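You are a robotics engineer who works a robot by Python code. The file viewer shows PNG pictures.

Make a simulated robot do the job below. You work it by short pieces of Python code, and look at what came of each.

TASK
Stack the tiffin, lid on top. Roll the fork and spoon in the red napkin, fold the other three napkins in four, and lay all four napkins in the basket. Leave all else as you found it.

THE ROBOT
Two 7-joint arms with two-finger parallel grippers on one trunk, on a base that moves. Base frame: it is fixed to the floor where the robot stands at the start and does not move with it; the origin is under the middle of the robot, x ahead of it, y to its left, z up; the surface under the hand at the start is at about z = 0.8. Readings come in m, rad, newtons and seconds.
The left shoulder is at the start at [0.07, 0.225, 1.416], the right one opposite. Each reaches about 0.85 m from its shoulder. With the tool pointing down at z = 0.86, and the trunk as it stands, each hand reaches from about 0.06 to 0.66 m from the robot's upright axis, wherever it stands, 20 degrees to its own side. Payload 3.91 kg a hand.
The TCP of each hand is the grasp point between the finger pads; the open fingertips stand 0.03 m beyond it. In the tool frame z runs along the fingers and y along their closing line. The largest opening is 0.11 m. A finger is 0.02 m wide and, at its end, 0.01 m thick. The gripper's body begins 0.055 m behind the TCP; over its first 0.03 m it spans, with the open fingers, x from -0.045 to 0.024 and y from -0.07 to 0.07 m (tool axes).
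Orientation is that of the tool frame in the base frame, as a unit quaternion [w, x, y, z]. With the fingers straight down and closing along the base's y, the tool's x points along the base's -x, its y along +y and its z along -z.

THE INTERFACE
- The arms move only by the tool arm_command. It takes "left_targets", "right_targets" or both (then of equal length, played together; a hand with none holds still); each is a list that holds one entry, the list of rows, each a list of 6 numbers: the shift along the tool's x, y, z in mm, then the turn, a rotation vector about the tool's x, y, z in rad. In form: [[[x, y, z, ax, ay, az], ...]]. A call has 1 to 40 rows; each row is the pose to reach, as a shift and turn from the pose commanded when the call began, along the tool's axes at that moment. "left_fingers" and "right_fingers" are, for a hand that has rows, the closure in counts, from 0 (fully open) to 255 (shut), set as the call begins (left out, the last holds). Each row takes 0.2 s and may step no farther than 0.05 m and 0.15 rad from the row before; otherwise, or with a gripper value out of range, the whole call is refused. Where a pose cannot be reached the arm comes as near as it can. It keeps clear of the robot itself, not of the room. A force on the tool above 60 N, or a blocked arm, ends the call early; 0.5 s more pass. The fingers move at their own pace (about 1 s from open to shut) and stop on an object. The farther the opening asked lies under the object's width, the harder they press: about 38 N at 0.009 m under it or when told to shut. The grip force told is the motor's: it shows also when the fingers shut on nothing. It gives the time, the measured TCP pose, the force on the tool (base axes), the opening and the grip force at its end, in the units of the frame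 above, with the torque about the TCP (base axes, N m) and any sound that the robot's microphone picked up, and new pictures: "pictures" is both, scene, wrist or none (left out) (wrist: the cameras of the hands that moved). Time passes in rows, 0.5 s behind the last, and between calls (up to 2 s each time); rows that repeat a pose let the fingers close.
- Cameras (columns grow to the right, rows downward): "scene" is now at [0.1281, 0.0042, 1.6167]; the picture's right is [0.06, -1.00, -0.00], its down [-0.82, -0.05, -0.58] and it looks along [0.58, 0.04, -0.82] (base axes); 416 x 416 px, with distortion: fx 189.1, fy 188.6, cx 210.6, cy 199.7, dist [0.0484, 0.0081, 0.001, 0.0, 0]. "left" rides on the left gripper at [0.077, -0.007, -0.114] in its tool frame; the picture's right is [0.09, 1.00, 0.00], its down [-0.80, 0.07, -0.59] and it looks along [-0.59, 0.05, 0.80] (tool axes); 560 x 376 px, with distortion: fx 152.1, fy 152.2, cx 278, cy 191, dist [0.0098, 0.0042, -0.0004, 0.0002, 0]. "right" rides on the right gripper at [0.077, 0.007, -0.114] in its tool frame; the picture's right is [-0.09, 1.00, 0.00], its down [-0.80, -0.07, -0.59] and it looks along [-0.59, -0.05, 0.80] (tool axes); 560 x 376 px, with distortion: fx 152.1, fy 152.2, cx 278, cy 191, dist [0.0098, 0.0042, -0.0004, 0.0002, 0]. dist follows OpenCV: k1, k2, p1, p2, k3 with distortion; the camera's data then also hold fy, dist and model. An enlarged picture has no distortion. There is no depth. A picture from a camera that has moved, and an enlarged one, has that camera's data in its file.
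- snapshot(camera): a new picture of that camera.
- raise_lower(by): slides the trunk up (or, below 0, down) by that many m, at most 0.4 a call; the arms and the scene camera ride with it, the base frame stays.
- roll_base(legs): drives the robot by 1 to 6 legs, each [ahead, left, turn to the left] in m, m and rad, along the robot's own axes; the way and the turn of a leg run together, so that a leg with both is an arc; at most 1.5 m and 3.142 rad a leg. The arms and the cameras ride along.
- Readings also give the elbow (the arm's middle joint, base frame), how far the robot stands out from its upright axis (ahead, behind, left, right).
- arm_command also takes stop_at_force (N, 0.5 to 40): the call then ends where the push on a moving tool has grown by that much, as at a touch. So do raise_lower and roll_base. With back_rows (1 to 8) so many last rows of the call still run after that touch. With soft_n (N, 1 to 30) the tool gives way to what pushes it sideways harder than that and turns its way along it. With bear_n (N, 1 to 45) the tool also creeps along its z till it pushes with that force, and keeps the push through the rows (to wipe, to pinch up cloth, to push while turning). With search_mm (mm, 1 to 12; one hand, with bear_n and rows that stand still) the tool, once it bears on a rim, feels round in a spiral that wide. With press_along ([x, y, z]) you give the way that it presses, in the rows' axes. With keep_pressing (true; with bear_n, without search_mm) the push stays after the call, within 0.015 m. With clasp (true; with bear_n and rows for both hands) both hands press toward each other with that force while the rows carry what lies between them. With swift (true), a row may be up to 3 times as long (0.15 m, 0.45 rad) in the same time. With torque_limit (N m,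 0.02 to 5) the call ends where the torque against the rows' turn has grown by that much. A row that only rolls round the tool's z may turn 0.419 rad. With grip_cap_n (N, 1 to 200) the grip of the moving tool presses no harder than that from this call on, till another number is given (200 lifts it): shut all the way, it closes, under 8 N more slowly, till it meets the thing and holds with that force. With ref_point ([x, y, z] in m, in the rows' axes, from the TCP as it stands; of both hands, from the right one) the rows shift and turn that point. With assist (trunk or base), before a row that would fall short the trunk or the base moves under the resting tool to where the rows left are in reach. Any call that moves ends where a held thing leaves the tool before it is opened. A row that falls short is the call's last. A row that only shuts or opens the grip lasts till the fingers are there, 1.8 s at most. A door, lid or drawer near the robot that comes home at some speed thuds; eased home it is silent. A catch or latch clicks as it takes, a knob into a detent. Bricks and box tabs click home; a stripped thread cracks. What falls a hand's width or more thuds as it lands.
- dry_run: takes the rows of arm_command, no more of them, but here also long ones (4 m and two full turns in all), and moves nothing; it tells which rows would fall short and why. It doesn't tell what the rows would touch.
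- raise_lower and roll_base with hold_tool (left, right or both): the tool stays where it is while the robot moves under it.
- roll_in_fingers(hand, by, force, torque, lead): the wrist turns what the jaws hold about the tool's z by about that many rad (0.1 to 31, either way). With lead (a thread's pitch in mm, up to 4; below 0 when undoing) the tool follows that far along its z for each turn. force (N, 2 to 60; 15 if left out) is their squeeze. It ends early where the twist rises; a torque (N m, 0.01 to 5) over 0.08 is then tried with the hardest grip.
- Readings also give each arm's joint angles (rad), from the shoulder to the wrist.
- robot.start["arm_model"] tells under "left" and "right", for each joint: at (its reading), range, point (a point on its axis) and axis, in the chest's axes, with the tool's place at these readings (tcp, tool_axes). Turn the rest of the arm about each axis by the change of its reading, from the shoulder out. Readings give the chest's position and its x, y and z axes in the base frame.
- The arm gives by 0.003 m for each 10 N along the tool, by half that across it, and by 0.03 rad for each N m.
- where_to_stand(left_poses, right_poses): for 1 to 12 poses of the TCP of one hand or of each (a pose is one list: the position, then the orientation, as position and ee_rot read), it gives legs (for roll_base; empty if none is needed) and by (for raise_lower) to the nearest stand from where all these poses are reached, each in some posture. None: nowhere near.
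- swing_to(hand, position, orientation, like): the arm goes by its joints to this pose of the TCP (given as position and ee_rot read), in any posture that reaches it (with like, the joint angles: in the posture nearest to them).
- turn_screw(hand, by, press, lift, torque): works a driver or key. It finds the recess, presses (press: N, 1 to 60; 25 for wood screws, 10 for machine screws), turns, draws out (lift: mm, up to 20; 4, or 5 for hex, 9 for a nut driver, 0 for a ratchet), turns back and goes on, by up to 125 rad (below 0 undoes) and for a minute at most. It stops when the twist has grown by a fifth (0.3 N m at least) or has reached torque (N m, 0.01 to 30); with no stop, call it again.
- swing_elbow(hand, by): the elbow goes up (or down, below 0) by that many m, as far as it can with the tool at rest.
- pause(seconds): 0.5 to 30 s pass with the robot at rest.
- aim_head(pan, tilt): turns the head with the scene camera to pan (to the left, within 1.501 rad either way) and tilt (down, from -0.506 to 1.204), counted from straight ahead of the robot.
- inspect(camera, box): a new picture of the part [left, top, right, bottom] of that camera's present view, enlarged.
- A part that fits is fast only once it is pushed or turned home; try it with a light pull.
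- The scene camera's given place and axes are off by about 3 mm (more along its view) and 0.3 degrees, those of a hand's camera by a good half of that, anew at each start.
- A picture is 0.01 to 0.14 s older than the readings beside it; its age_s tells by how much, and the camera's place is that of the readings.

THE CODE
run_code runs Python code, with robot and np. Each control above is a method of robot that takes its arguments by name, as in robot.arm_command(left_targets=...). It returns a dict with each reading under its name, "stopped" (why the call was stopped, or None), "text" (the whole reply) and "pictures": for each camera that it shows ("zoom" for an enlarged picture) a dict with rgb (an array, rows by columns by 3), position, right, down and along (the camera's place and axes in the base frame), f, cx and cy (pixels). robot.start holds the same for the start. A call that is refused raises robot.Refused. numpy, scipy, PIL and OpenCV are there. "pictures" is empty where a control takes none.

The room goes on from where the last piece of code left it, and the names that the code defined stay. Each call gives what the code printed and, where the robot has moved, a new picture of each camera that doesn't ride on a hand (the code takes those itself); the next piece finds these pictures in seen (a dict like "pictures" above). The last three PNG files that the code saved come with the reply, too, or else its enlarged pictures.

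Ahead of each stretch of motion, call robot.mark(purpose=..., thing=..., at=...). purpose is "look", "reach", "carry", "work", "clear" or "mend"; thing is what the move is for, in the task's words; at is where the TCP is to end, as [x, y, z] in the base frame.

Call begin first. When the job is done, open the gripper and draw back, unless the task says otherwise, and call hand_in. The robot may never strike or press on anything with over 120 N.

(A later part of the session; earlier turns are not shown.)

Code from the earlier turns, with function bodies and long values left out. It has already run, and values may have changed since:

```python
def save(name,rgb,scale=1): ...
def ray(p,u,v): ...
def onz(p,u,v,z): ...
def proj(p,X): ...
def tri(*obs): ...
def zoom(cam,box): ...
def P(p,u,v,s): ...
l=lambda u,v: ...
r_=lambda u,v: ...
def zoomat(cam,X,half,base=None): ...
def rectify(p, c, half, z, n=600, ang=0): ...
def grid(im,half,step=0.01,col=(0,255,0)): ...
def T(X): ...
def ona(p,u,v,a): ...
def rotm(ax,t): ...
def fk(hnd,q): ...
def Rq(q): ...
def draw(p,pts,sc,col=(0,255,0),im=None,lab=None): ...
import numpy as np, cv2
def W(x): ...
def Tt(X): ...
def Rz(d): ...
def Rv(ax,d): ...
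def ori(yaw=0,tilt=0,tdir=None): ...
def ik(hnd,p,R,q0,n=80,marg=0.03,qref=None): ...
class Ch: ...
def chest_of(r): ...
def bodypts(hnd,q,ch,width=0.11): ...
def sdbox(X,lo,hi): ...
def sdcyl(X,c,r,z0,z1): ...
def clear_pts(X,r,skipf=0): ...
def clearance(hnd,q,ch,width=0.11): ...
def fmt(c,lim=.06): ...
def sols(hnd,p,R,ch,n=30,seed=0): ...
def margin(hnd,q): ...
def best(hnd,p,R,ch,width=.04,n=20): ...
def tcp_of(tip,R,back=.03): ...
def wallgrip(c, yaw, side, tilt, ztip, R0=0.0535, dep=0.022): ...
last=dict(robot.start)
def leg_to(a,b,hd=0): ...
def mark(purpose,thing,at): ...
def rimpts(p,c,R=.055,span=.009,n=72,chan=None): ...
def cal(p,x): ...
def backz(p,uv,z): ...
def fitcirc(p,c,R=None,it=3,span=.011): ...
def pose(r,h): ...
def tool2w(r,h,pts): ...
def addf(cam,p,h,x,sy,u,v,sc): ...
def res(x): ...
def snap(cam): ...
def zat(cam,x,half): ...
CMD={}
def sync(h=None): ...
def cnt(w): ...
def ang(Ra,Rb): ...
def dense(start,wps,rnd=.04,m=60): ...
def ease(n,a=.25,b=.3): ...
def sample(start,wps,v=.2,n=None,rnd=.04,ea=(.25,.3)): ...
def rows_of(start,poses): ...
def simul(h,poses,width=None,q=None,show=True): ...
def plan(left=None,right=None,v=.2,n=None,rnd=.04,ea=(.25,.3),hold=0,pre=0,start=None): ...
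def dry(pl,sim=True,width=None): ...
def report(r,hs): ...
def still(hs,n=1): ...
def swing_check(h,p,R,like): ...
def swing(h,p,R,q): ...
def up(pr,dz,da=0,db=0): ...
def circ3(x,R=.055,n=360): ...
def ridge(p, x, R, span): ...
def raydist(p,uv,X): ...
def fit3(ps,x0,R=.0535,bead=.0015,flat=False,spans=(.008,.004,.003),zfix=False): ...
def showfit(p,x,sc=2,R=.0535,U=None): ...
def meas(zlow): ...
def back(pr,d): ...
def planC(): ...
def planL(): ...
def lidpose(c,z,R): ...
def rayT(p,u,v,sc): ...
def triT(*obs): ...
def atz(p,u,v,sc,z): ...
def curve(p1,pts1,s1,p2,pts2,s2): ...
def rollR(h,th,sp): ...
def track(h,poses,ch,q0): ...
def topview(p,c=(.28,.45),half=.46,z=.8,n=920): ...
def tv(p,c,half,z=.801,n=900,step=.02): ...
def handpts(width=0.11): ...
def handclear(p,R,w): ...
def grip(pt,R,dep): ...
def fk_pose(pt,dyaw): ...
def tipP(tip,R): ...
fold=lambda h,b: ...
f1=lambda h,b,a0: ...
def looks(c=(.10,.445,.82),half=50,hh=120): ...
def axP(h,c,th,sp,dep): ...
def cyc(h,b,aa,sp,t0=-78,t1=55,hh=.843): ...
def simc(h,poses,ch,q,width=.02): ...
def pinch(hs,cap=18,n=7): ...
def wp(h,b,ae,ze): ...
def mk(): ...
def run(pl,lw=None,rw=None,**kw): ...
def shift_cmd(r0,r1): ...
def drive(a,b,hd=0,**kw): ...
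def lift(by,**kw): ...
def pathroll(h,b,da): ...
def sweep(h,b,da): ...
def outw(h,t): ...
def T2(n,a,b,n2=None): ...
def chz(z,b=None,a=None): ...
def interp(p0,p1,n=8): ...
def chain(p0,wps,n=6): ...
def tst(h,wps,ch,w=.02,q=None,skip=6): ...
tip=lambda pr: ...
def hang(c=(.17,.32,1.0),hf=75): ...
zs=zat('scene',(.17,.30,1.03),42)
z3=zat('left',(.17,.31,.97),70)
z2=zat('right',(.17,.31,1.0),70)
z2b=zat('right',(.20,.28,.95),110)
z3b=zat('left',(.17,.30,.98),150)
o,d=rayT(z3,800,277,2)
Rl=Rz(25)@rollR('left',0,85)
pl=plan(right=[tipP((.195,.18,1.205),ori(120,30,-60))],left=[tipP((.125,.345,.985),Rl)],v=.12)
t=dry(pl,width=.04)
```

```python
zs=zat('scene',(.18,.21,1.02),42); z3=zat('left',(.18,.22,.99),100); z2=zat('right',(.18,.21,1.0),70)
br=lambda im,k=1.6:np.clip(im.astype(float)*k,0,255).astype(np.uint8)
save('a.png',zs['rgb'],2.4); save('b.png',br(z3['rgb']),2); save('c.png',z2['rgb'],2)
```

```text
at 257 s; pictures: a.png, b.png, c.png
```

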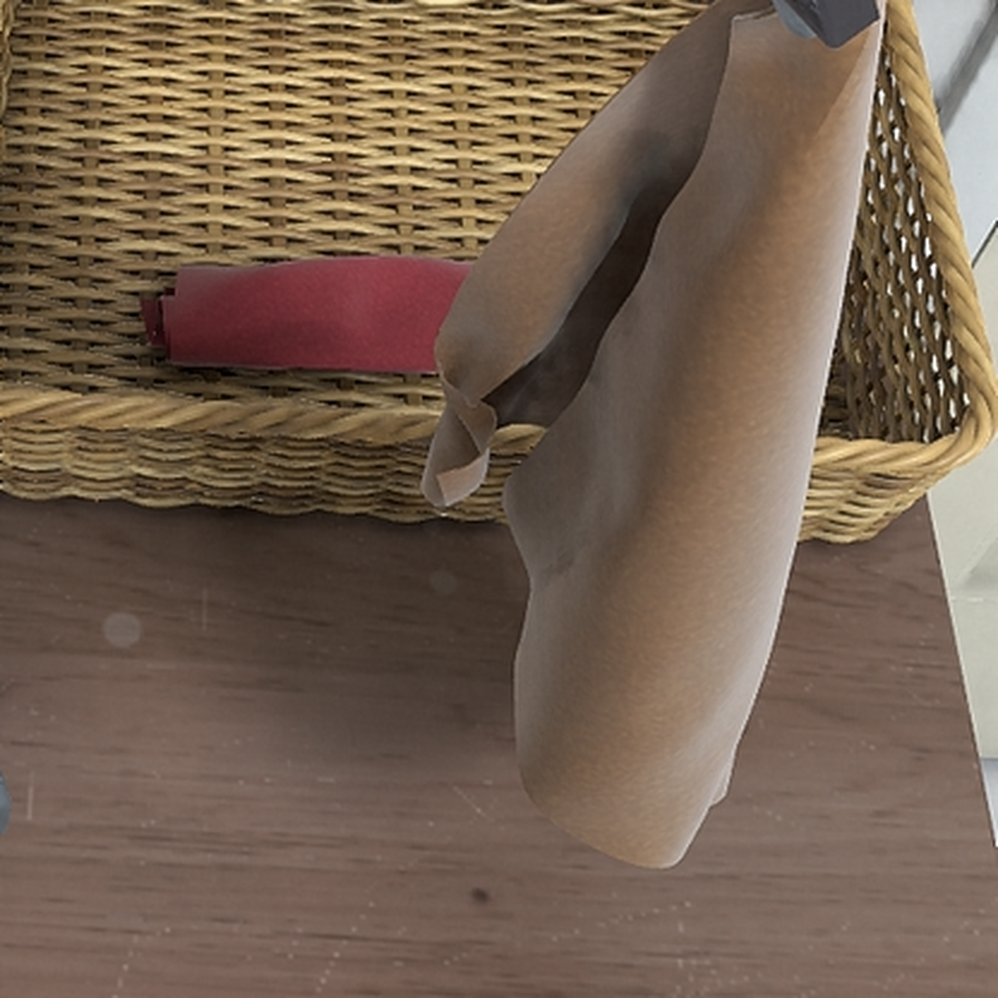

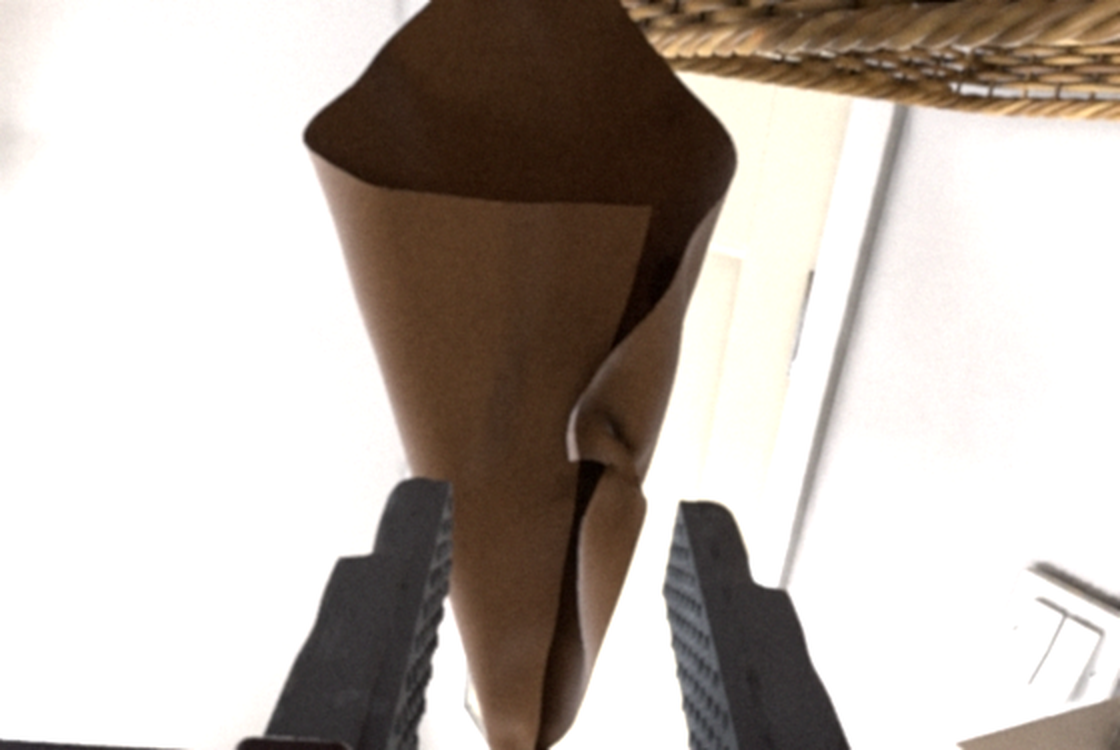

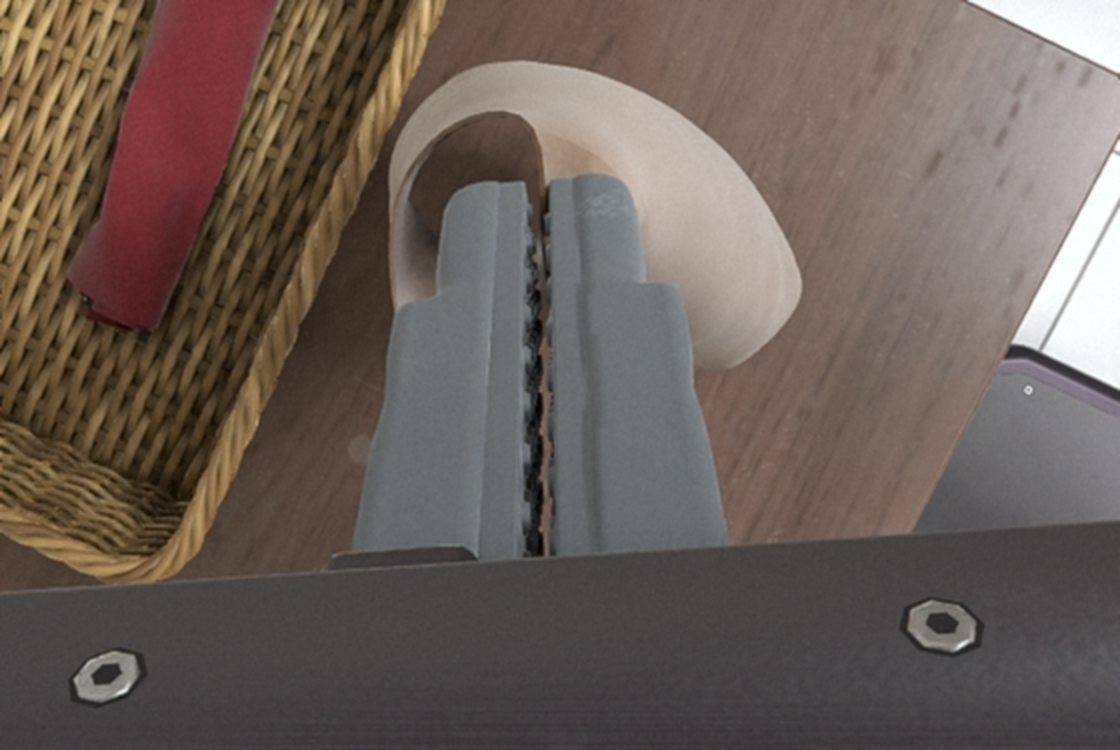

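```python
X,e=triT((zs,440,490,2.4),(z3,570,458,2)); print(X,e)
za=zat('scene',X+[0,0,.005],13); zb=zat('left',X+[0,0,.005],38)
save('a.png',br(za['rgb'],1.2),2.4); save('b.png',br(zb['rgb'],2.0),2)
```

```text
[0.1853 0.2244 1.0161] [0.0013, 0.0013]
at 257 s; pictures: a.png, b.png
```

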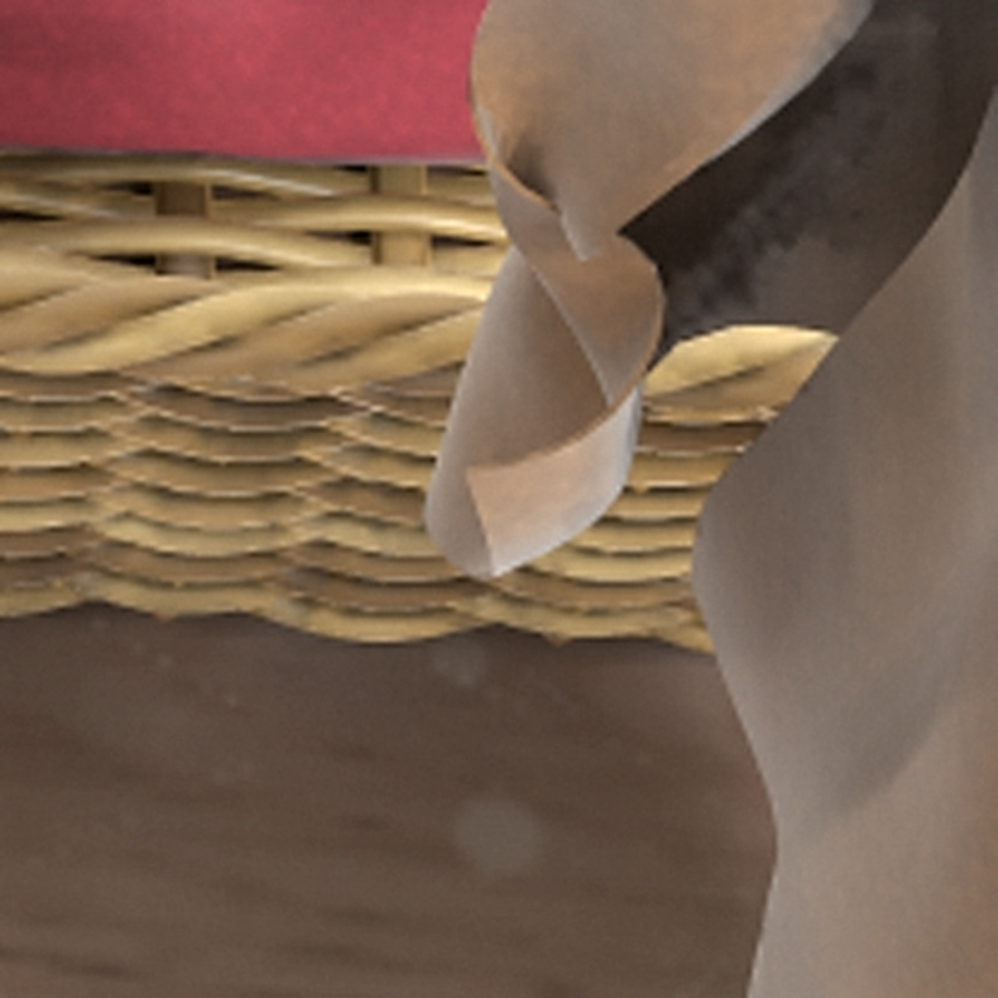

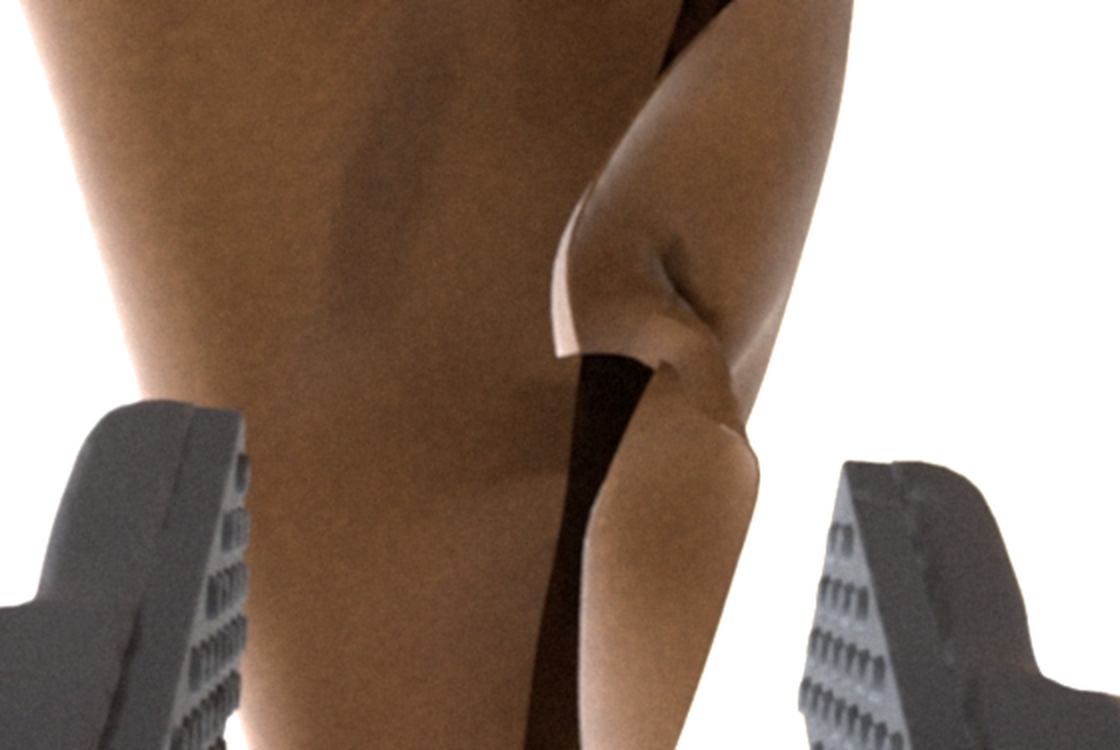

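```python
print('tip',triT((za,467,468,2.4),(zb,557,356,2)))
print('hook',triT((za,620,235,2.4),(zb,660,365,2)), triT((za,556,208,2.4),(zb,725,427,2)))
def epi(pa,pts,sa,pb,poly,sb):
    poly=np.array(poly,float); dense=np.concatenate([np.linspace(poly[i],poly[i+1],25) for i in range(len(poly)-1)])
    for u,v in pts:
        res=[triT((pa,u,v,sa),(pb,x,y,sb)) for x,y in dense[::2]]
        i=int(np.argmin([r_[1][0] for r_ in res])); print((u,v),res[i][0],res[i][1][0],dense[::2][i].round())
epi(za,[(540,452),(600,420),(645,365),(662,300)],2.4,zb,[(557,356),(580,353),(620,355),(660,365)],2)
print()
epi(za,[(480,520),(492,575),(450,562),(428,520),(450,420),(490,310)],2.4,zb,[(557,356),(563,270),(590,185),(620,130),(660,75),(735,0)],2)
print(Tt(zb['position']),Tt(za['position']))
```

```text
tip (array([0.188 , 0.2249, 1.0185]), [0.0014, 0.0014])
hook (array([0.2093, 0.2128, 1.0248]), [0.0, 0.0]) (array([0.2123, 0.2209, 1.0292]), [0.0037, 0.0037])
(540, 452) [0.1907 0.2196 1.0197] 0.0 [567. 355.]
(600, 420) [0.193  0.2148 1.0215] 0.0 [565. 355.]
(645, 365) [0.1977 0.2111 1.0229] 0.0001 [582. 353.]
(662, 300) [0.2034 0.2095 1.0241] 0.0001 [612. 355.]

(480, 520) [0.187  0.2238 1.0142] 0.0 [559. 327.]
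(492, 575) [0.1909 0.2202 0.9992] 0.0 [584. 203.]
(450, 562) [0.186  0.2255 1.0089] 0.0 [562. 292.]
(428, 520) [0.185  0.2285 1.0165] 0.0003 [557. 356.]
(450, 420) [0.1899 0.2253 1.0196] 0.0034 [557. 356.]
(490, 310) [0.1955 0.2207 1.0232] 0.0066 [557. 356.]
[0.0546 0.4775 0.9207] [-0.1336  0.3243  1.5354]
at 257 s; pictures: none, as the robot has not moved
```

```python
Rl=Rz(28)@rollR('left',0,55); print(Rl[:,2],Rl[:,1])
Tp=np.array([.188,.2245,1.0185]); nrm=np.array([np.cos(np.radians(28)),np.sin(np.radians(28)),0])
Pg=np.array([.1945,.2123,1.007])-nrm*.004
GL=tipP(Pg,Rl)
pl=plan(left=[back(GL,.07),back(GL,.032)],v=.12,rnd=.03)
t=dry(pl,width=.02)
if 'every' in t:
    mark('mend','brown napkin',GL[0])
    r=run(pl,lw=.02)
za=zat('scene',Tp,16); zb=zat('left',Tp,45)
save('a.png',br(za['rgb'],1.2),2.4); save('b.png',br(zb['rgb'],1.6),2)
```

```text
[ 0.3846 -0.7233 -0.5736] [ 0.8829  0.4695 -0.    ]
 sim left 12 rows err 0.0001 margin 0.34 {} q [ 1.25  0.71 -1.77  2.05 -0.26 -0.41  1.35]
 dry: every row is in reach
left tcp [0.1669 0.2548 1.0428] tip [0.1783 0.2331 1.0256] err mm [-0.3 -0.4  0.2] 0.003 rad F [-3.   0.2 -0.1] M [-0.3  -0.2   0.22] w 0.0212 gf 0.1 q [ 1.26  0.72 -1.79  2.07 -0.24 -0.42  1.35]
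t 259.3 chest z 1.3409 stopped: None left joints allow a turn about the tool's z of: [4.712, -2.618]
at 259 s; pictures: scene, a.png, b.png
```

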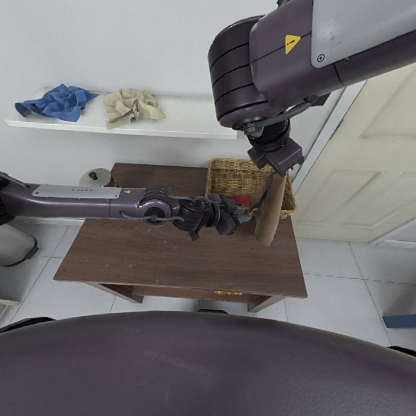

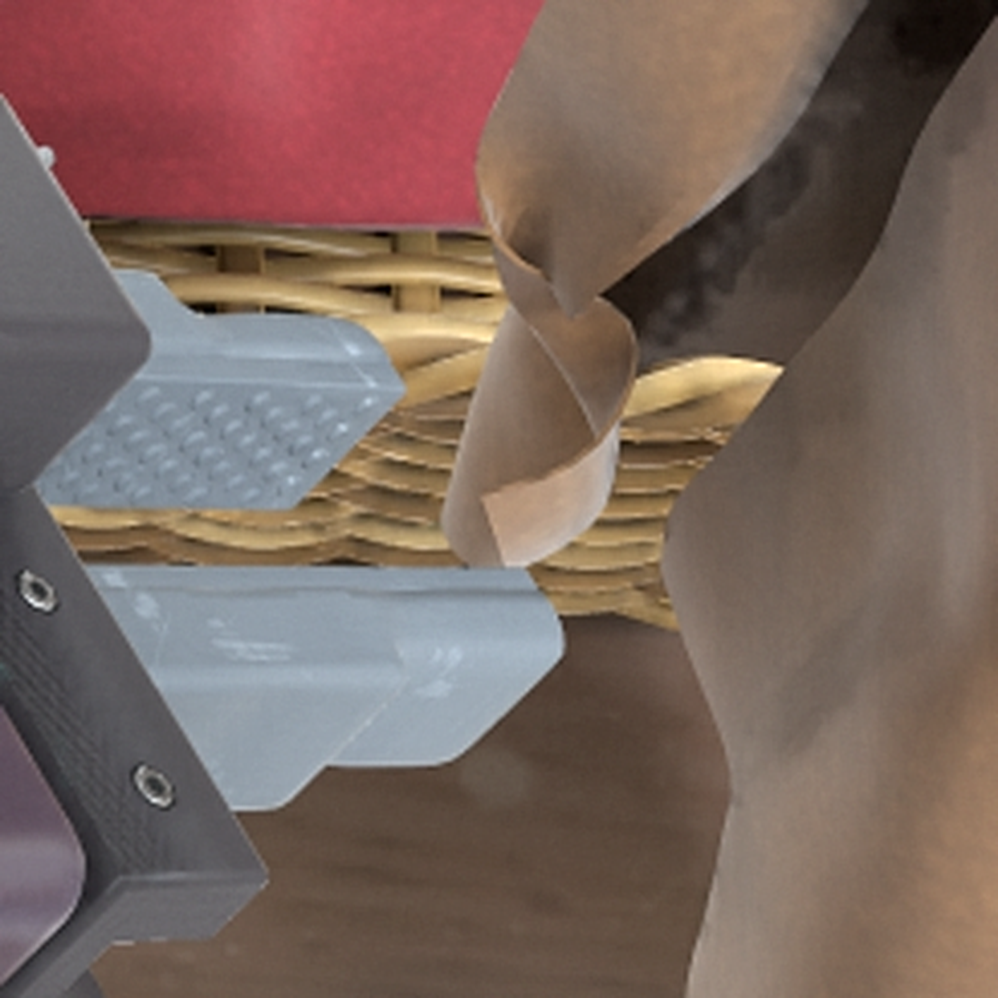

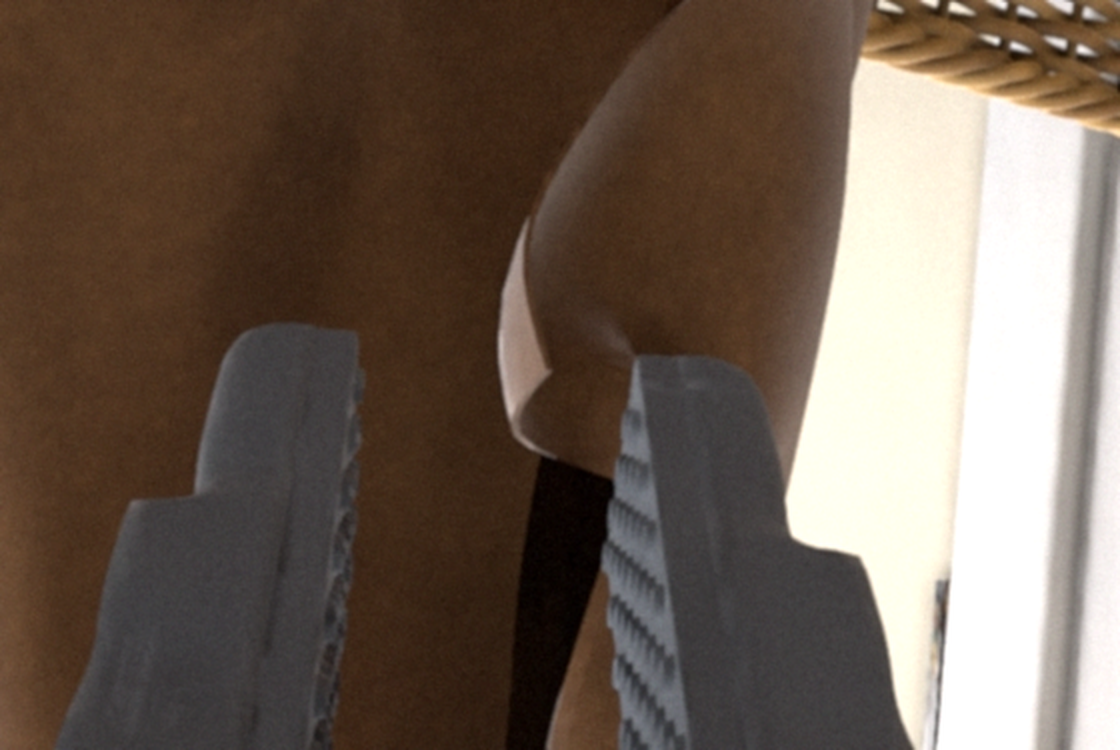

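```python
Tn,e=triT((za,482,495,2.4),(zb,550,372,2)); p,R=pose(last,'left'); print(Tn,e,'in tool, from tips',R.T@(Tn-p-R[:,2]*.03))
loc=R.T@(Tn-p-R[:,2]*.03)
g=(CMD['left'][0]+R@np.array([loc[0]+.001,loc[1]-.0055,loc[2]+.019]),CMD['left'][1]); print(tip(g))
r=run(plan(left=[g],n=5))
za=zat('scene',Tp,16); zb=zat('left',Tp,45)
save('a.png',br(za['rgb'],1.2),2.4); save('b.png',br(zb['rgb'],1.6),2)
```

```text
[0.1884 0.2239 1.0175] [0.0001, 0.0001] in tool, from tips [-0.0006  0.0046  0.0151]
[0.1908 0.2086 1.0055]
left tcp [0.1783 0.2294 1.0229] tip [0.1898 0.2077 1.0057] err mm [-1.  -0.8  0.2] 0.003 rad F [-0.6  1.3 -1.4] M [-0.45 -0.07 -0.12] w 0.0212 gf 0.1 q [ 1.22  0.61 -1.79  1.96 -0.22 -0.42  1.33]
t 260.6 chest z 1.3409 stopped: None left joints allow a turn about the tool's z of: [4.887, -2.793]
at 261 s; pictures: scene, a.png, b.png
```

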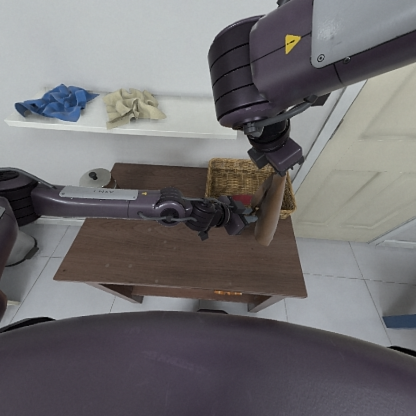

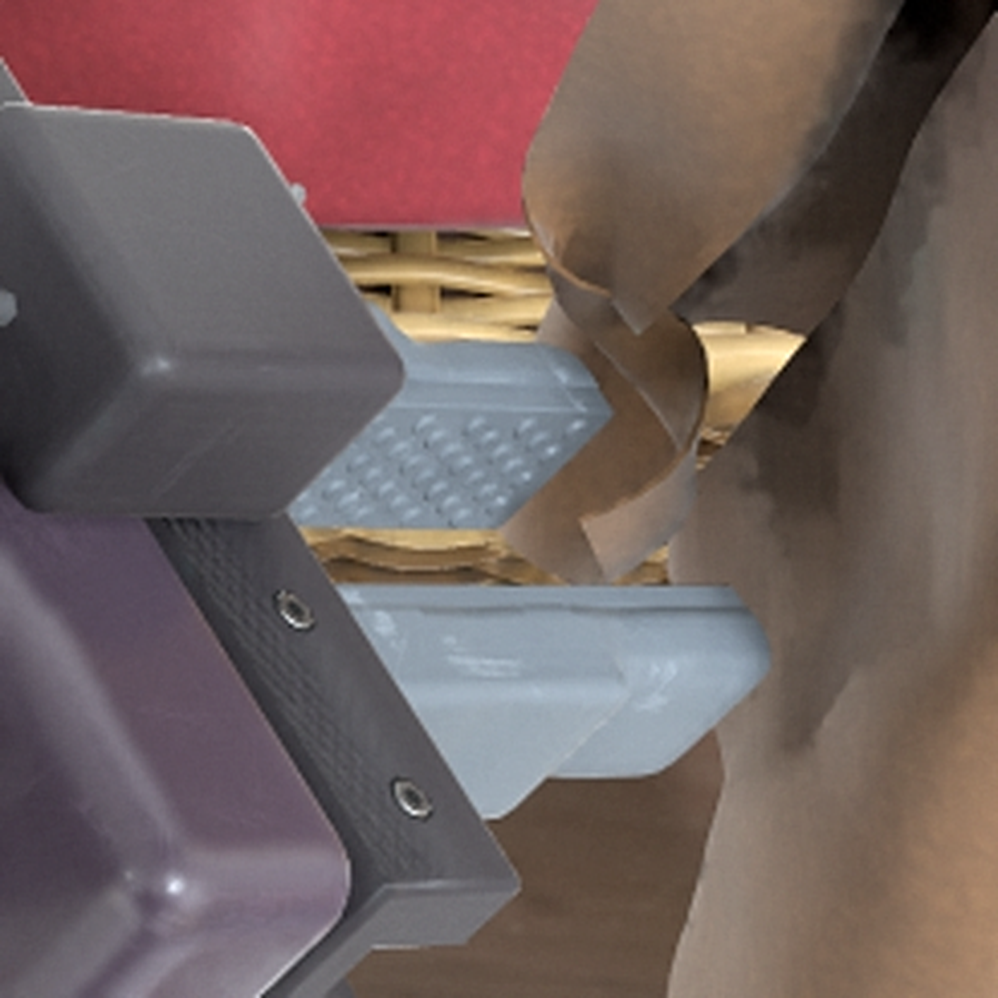

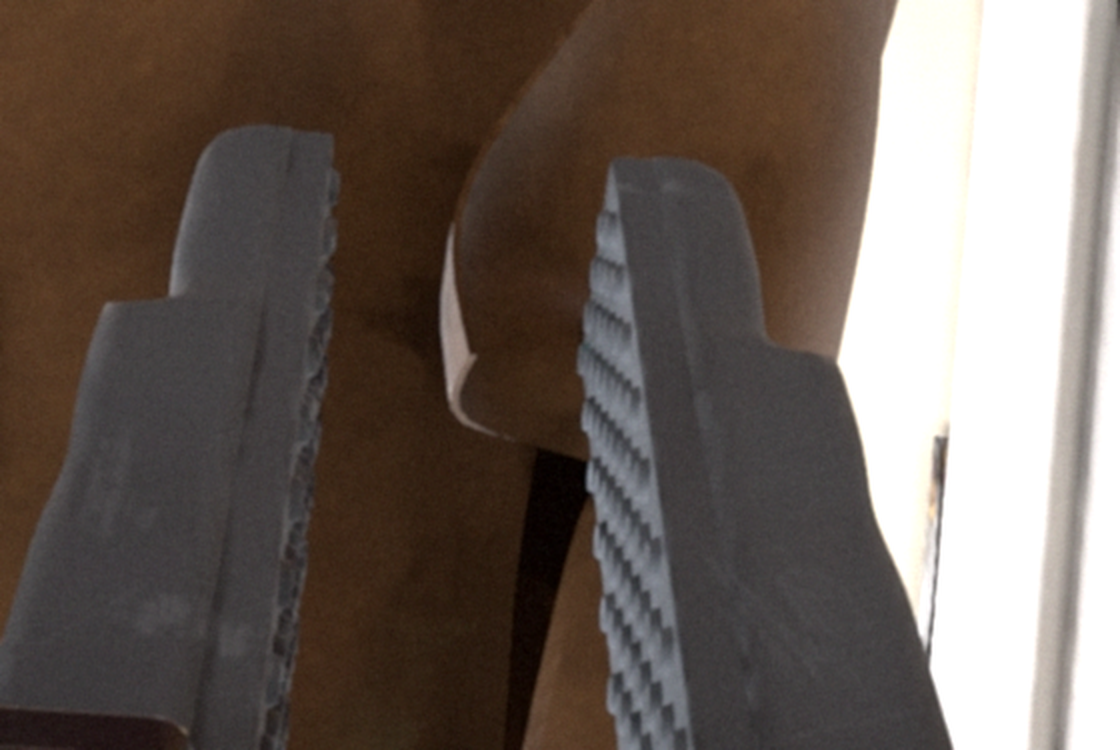

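```python
Tn,e=triT((za,582,521,2.4),(zb,475,353,2)); p,R=pose(last,'left'); loc=R.T@(Tn-p-R[:,2]*.03); print(Tn,e,loc)
g=(CMD['left'][0]+R@np.array([loc[0]*.7,-.004,.008]),CMD['left'][1])
r=run({'left':interp(CMD['left'],g,2)})
za=zat('scene',Tp,16); zb=zat('left',Tp,45)
save('a.png',br(za['rgb'],1.2),2.4); save('b.png',br(zb['rgb'],1.6),2)
```

```text
[0.1871 0.2134 1.0157] [0.0001, 0.0001] [-0.0045  0.0003 -0.0109]
left tcp [0.1791 0.2203 1.0206] tip [0.1905 0.1985 1.0034] err mm [ 0.  -0.2 -0.3] 0.005 rad F [-0.   0.8 -1.1] M [-0.49 -0.05 -0.05] w 0.0192 gf 0.0 q [ 1.21  0.58 -1.78  1.93 -0.22 -0.42  1.33]
t 262.2 chest z 1.3409 stopped: None left joints allow a turn about the tool's z of: [4.887, -2.793]
at 263 s; pictures: scene, a.png, b.png
```

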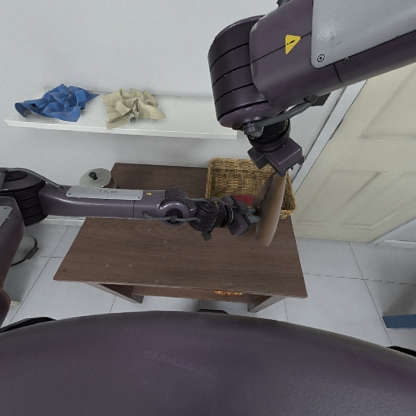

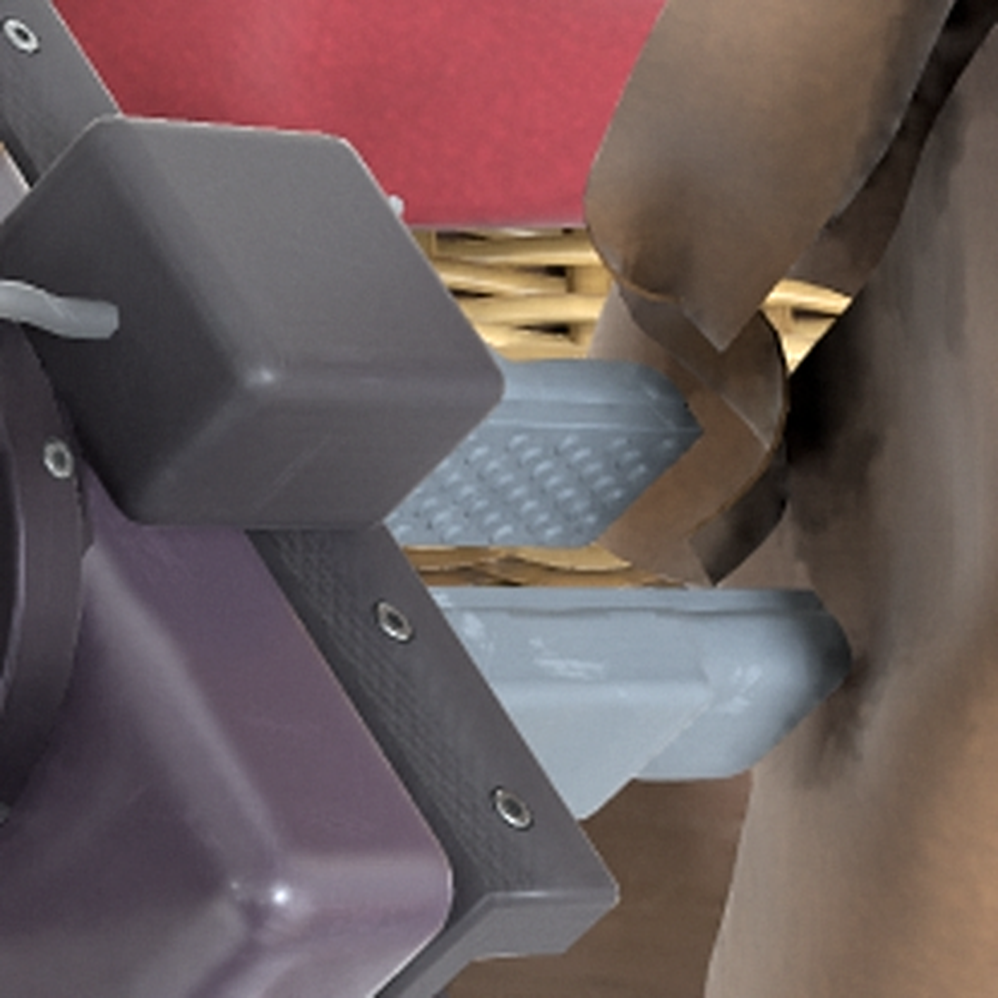

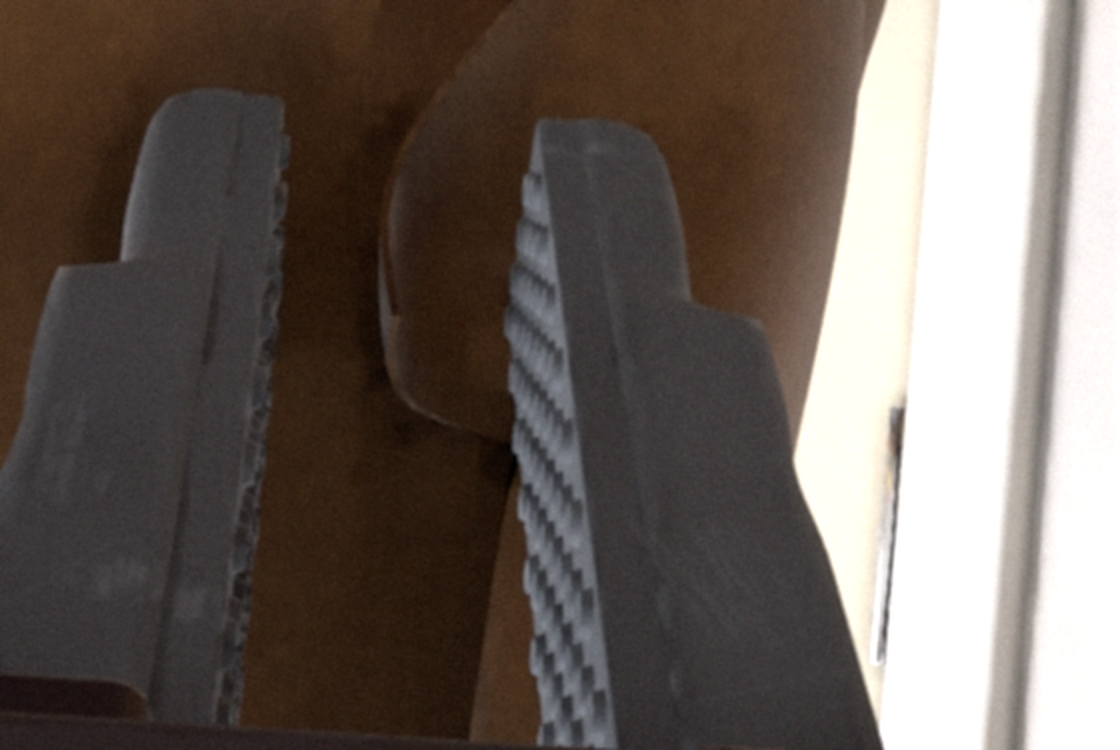

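```python
r=run(still(['left'],4),lw=0,grip_cap_n=30)
za=zat('scene',Tp,16); zb=zat('left',Tp,45)
save('a.png',br(za['rgb'],1.2),2.4); save('b.png',br(zb['rgb'],1.6),2)
```

```text
left tcp [0.1794 0.2209 1.0213] tip [0.1909 0.1991 1.0041] err mm [0.3 0.4 0.4] 0.006 rad F [ 0.7  0.4 -1.1] M [-0.37 -0.01 -0.11] w 0.0015 gf 29.2 q [ 1.21  0.58 -1.78  1.94 -0.22 -0.42  1.33]
t 264.2 chest z 1.3409 stopped: None left joints allow a turn about the tool's z of: [4.887, -2.793]
at 264 s; pictures: scene, a.png, b.png
```

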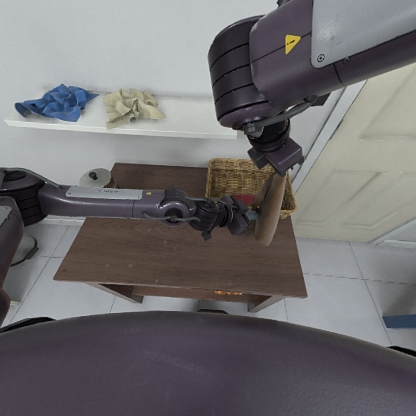

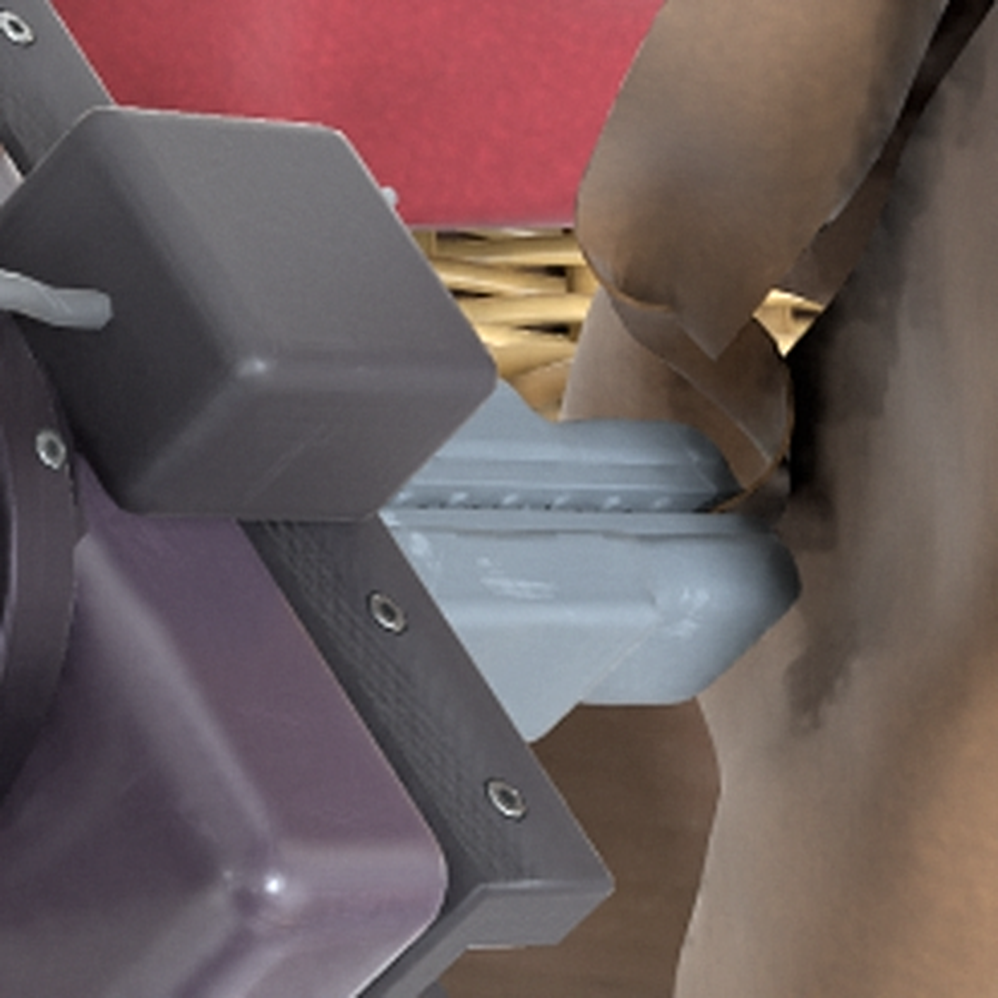

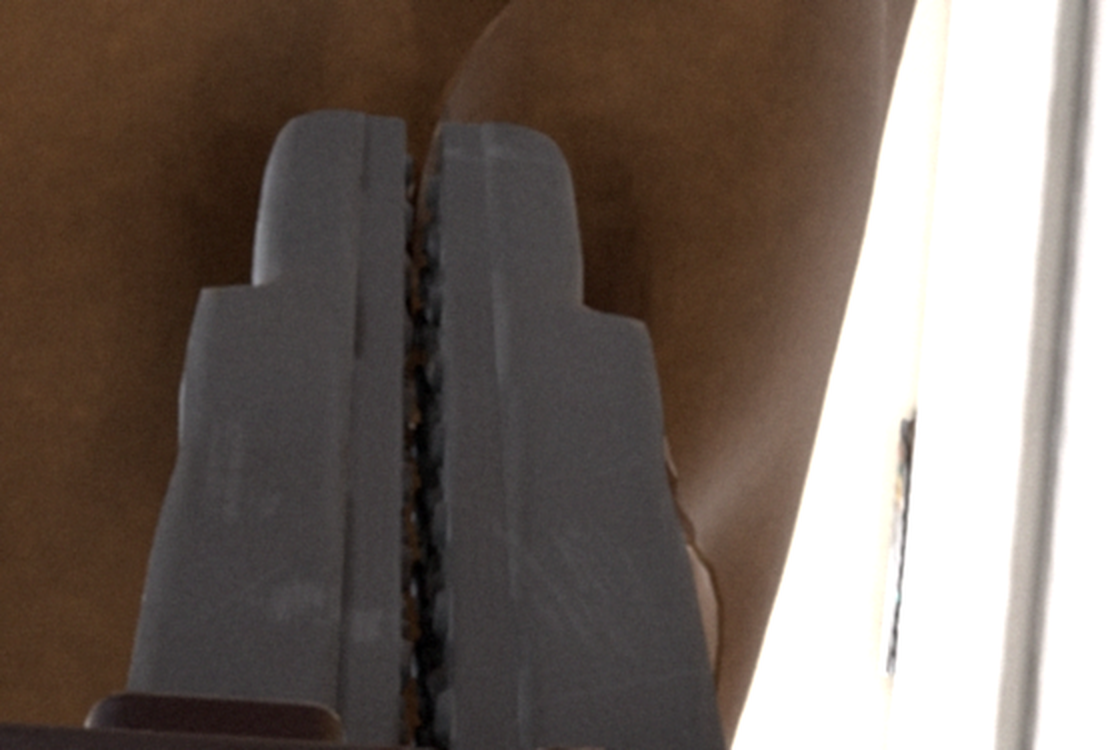

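```python
L=[tipP((.18,.30,1.035),Rz(18)@rollR('left',0,52)),tipP((.165,.385,1.09),Rz(6)@rollR('left',0,46)),tipP((.15,.425,1.12),rollR('left',0,42))]
Rw=[tipP((.19,.185,1.195),ori(168,14,-35)),tipP((.17,.205,1.165),ori(222,18,75)),tipP((.15,.215,1.125),ori(270,35,90))]
pl=plan(left=L,right=Rw,v=.15,ea=(.15,.2))
t=dry(pl,width=.003)
print([round(float(np.linalg.norm(tip(a)-tip(b))),3) for a,b in zip(pl['left'],pl['right'])])
```

```text
sim left 36 rows err 0.0002 margin 0.40 {} q [ 1.71  1.2  -1.72  2.11 -0.9   0.45  1.07]
 sim right 36 rows err 0.0002 margin 0.03 {} q [ 2.44  0.94 -2.54  2.16 -0.53  0.52 -1.85]
 dry: every row is in reach
[0.201, 0.2, 0.199, 0.197, 0.195, 0.194, 0.192, 0.191, 0.191, 0.19, 0.19, 0.189, 0.188, 0.186, 0.184, 0.183, 0.181, 0.18, 0.179, 0.178, 0.178, 0.178, 0.179, 0.18, 0.181, 0.183, 0.186, 0.189, 0.192, 0.195, 0.199, 0.202, 0.205, 0.207, 0.209, 0.21]
at 264 s; pictures: scene
```

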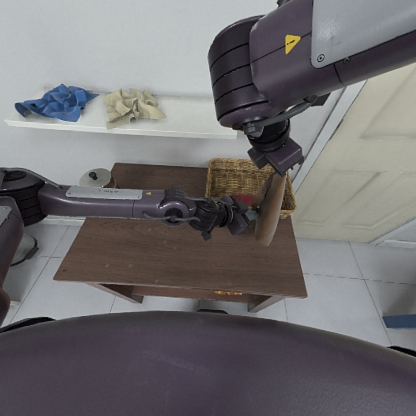

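```python
mark('mend','brown napkin',L[-1][0])
r=run(pl)
zs=zat('scene',(.15,.32,1.03),58); z3=zat('left',(.15,.38,1.08),70); z2=zat('right',(.15,.30,1.05),110)
save('a.png',zs['rgb'],2.4); save('b.png',br(z3['rgb'],1.2),2); save('c.png',z2['rgb'],2)
```

```text
left tcp [0.1508 0.445  1.1424] tip [0.1505 0.4249 1.1201] err mm [ 0.8 -0.1  0.1] 0.008 rad F [-0.2  0.7 -1.9] M [-0.35 -0.19 -0.09] w 0.0015 gf 29.1 q [ 1.7   1.2  -1.7   2.12 -0.91  0.45  1.07]
right tcp [0.1496 0.1968 1.1496] tip [0.1496 0.214  1.125 ] err mm [-0.4 -1.   0. ] 0.008 rad F [ 1.  -2.  -1.4] M [0.34 0.14 0.15] w 0.0016 gf 20.5 q [ 2.17  1.09 -2.16  2.17 -0.81  0.46 -1.92]
t 272.4 chest z 1.3399 stopped: None left joints allow a turn about the tool's z of: [4.189, -1.92] right joints allow a turn about the tool's z of: [4.887, -1.047]
at 273 s; pictures: scene, a.png, b.png, c.png
```

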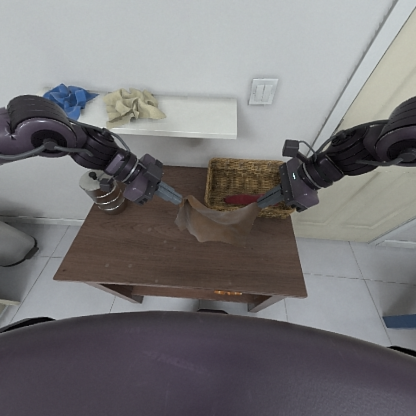

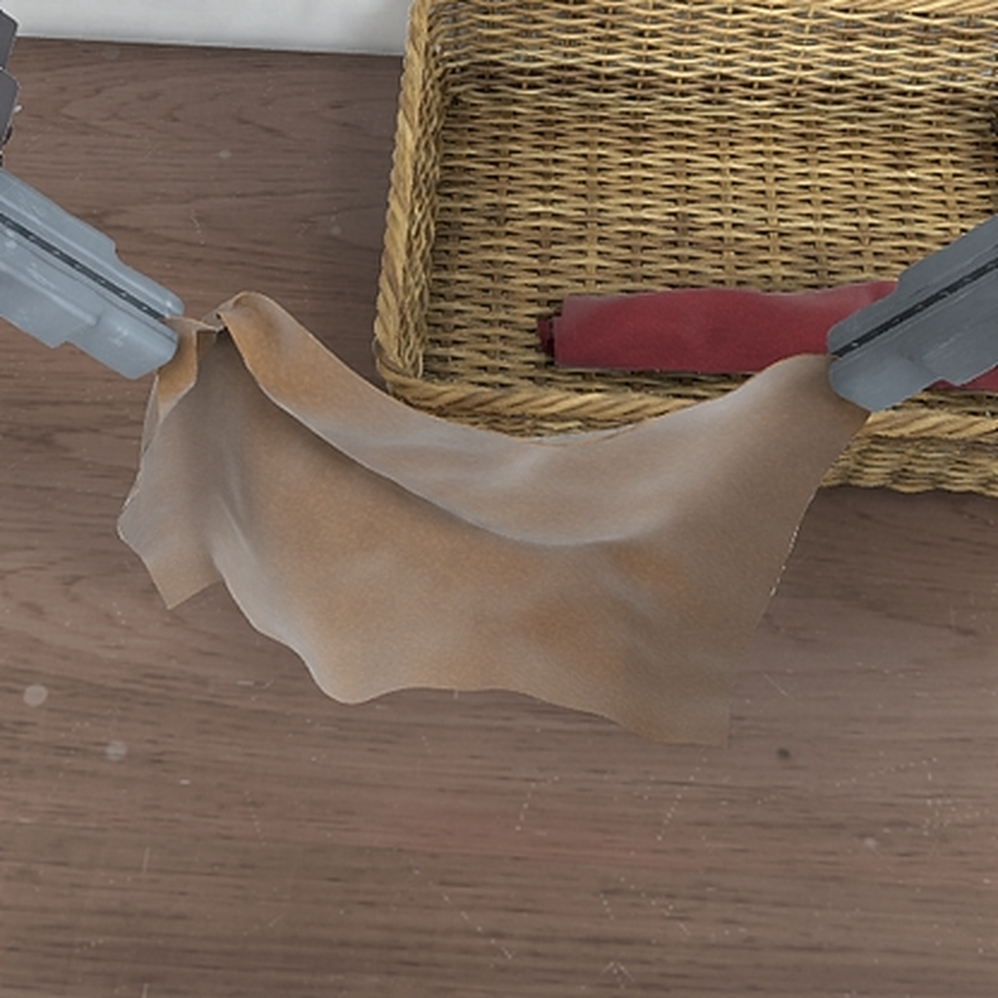

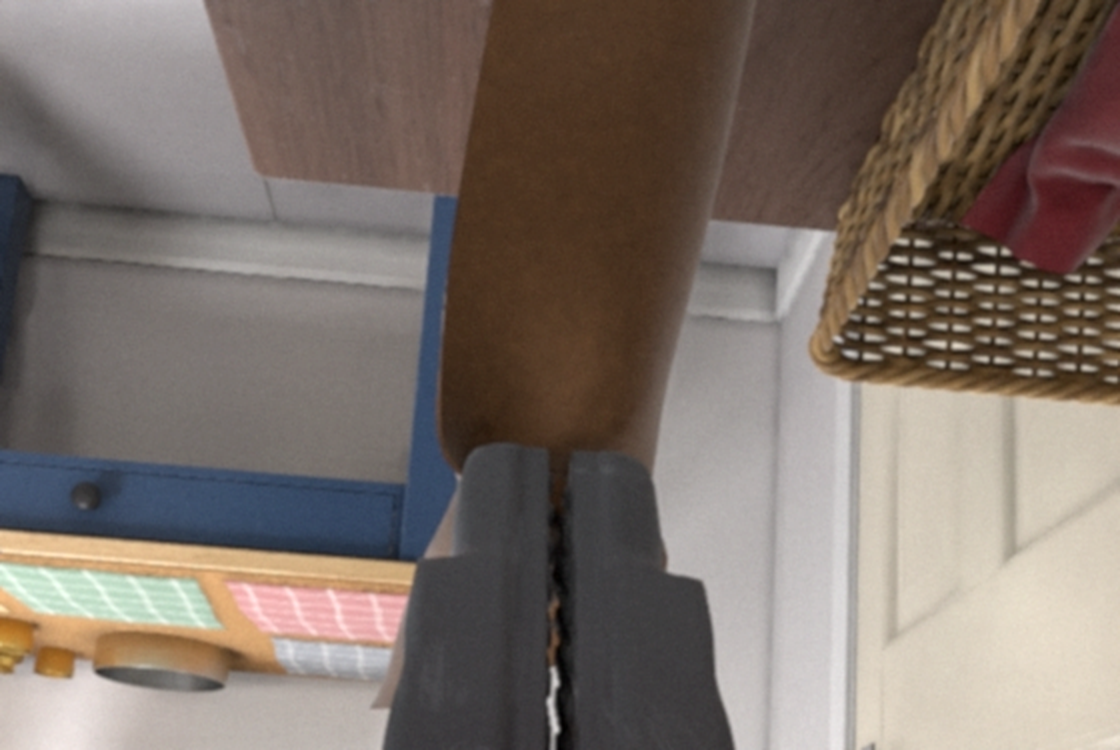

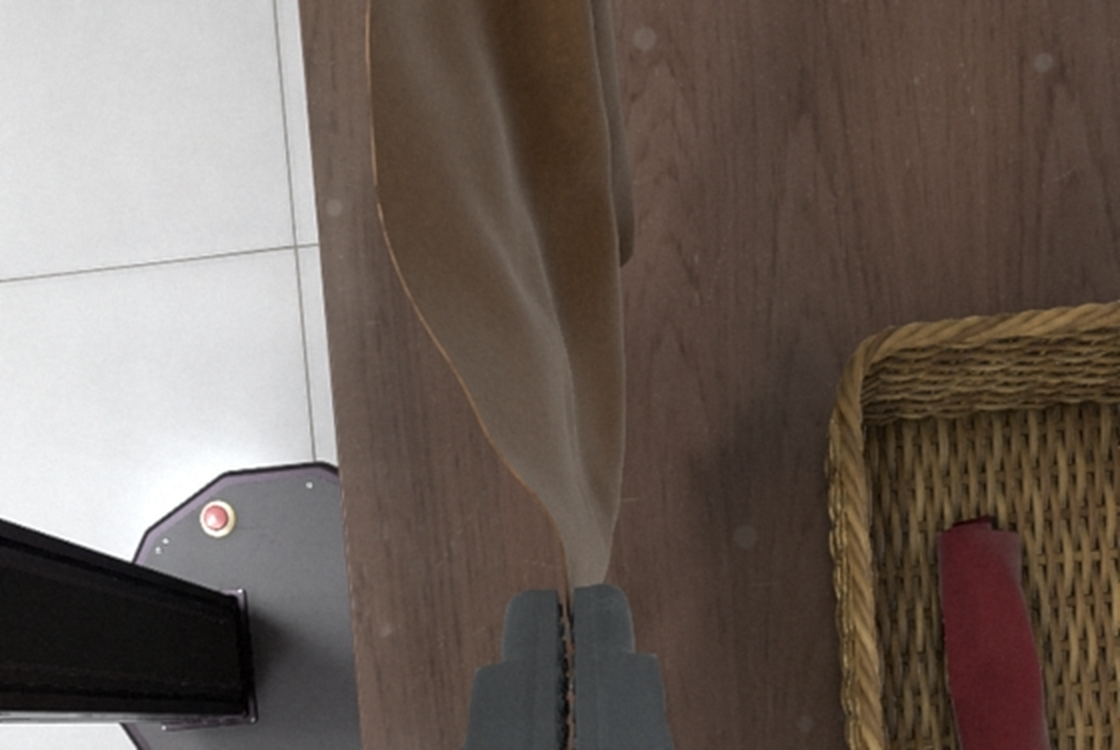

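```python
L=[up(CMD['left'],0,0,.027)]; Rw=[up(CMD['right'],0,0,-.027)]
pl={'left':interp(CMD['left'],L[0],9),'right':interp(CMD['right'],Rw[0],9)}
mark('mend','brown napkin',L[-1][0])
r=run(pl,stop_at_force=5)
print(np.linalg.norm(tip(pose(last,'left'))-tip(pose(last,'right'))))
zs=zat('scene',(.15,.32,1.03),62); z4=zat('scene',tip(pose(last,'left'))+[0,-.02,0],18); z2=zat('right',(.15,.34,1.08),110)
save('a.png',zs['rgb'],2.4); save('b.png',z4['rgb'],2); save('c.png',z2['rgb'],2)
```

```text
left tcp [0.1513 0.4701 1.142 ] tip [0.1511 0.45   1.1197] err mm [ 1.3 -1.9 -0.3] 0.005 rad F [ 0.2 -1.9 -1. ] M [-0.43 -0.02  0.08] w 0.0015 gf 29.1 q [ 1.76  1.26 -1.75  2.11 -0.93  0.5   1.01]
right tcp [0.1499 0.1735 1.1498] tip [0.1499 0.1907 1.1252] err mm [-0.1  2.7  0.2] 0.003 rad F [ 2.2  0.8 -2.3] M [0.49 0.29 0.15] w 0.0016 gf 21.2 q [ 2.19  1.16 -2.17  2.15 -0.86  0.5  -2.01]
t 275.1 chest z 1.3385 stopped: stopped in row 9 (right hand): the force on the tool changed by as much as was asked; the commanded pose now lies on the row's line, as far along as the tool got left joints allow a turn about the tool's z of: [4.014, -1.92] right joints allow a turn about the tool's z of: [5.061, -1.047] stopped in row 9 (right hand): the force on the tool changed by as much as was asked; the commanded pose now lies on the row's line, as far along as the tool got
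  (synced left )
  (synced right )
0.25938762355151423
at 277 s; pictures: scene, a.png, b.png, c.png
```

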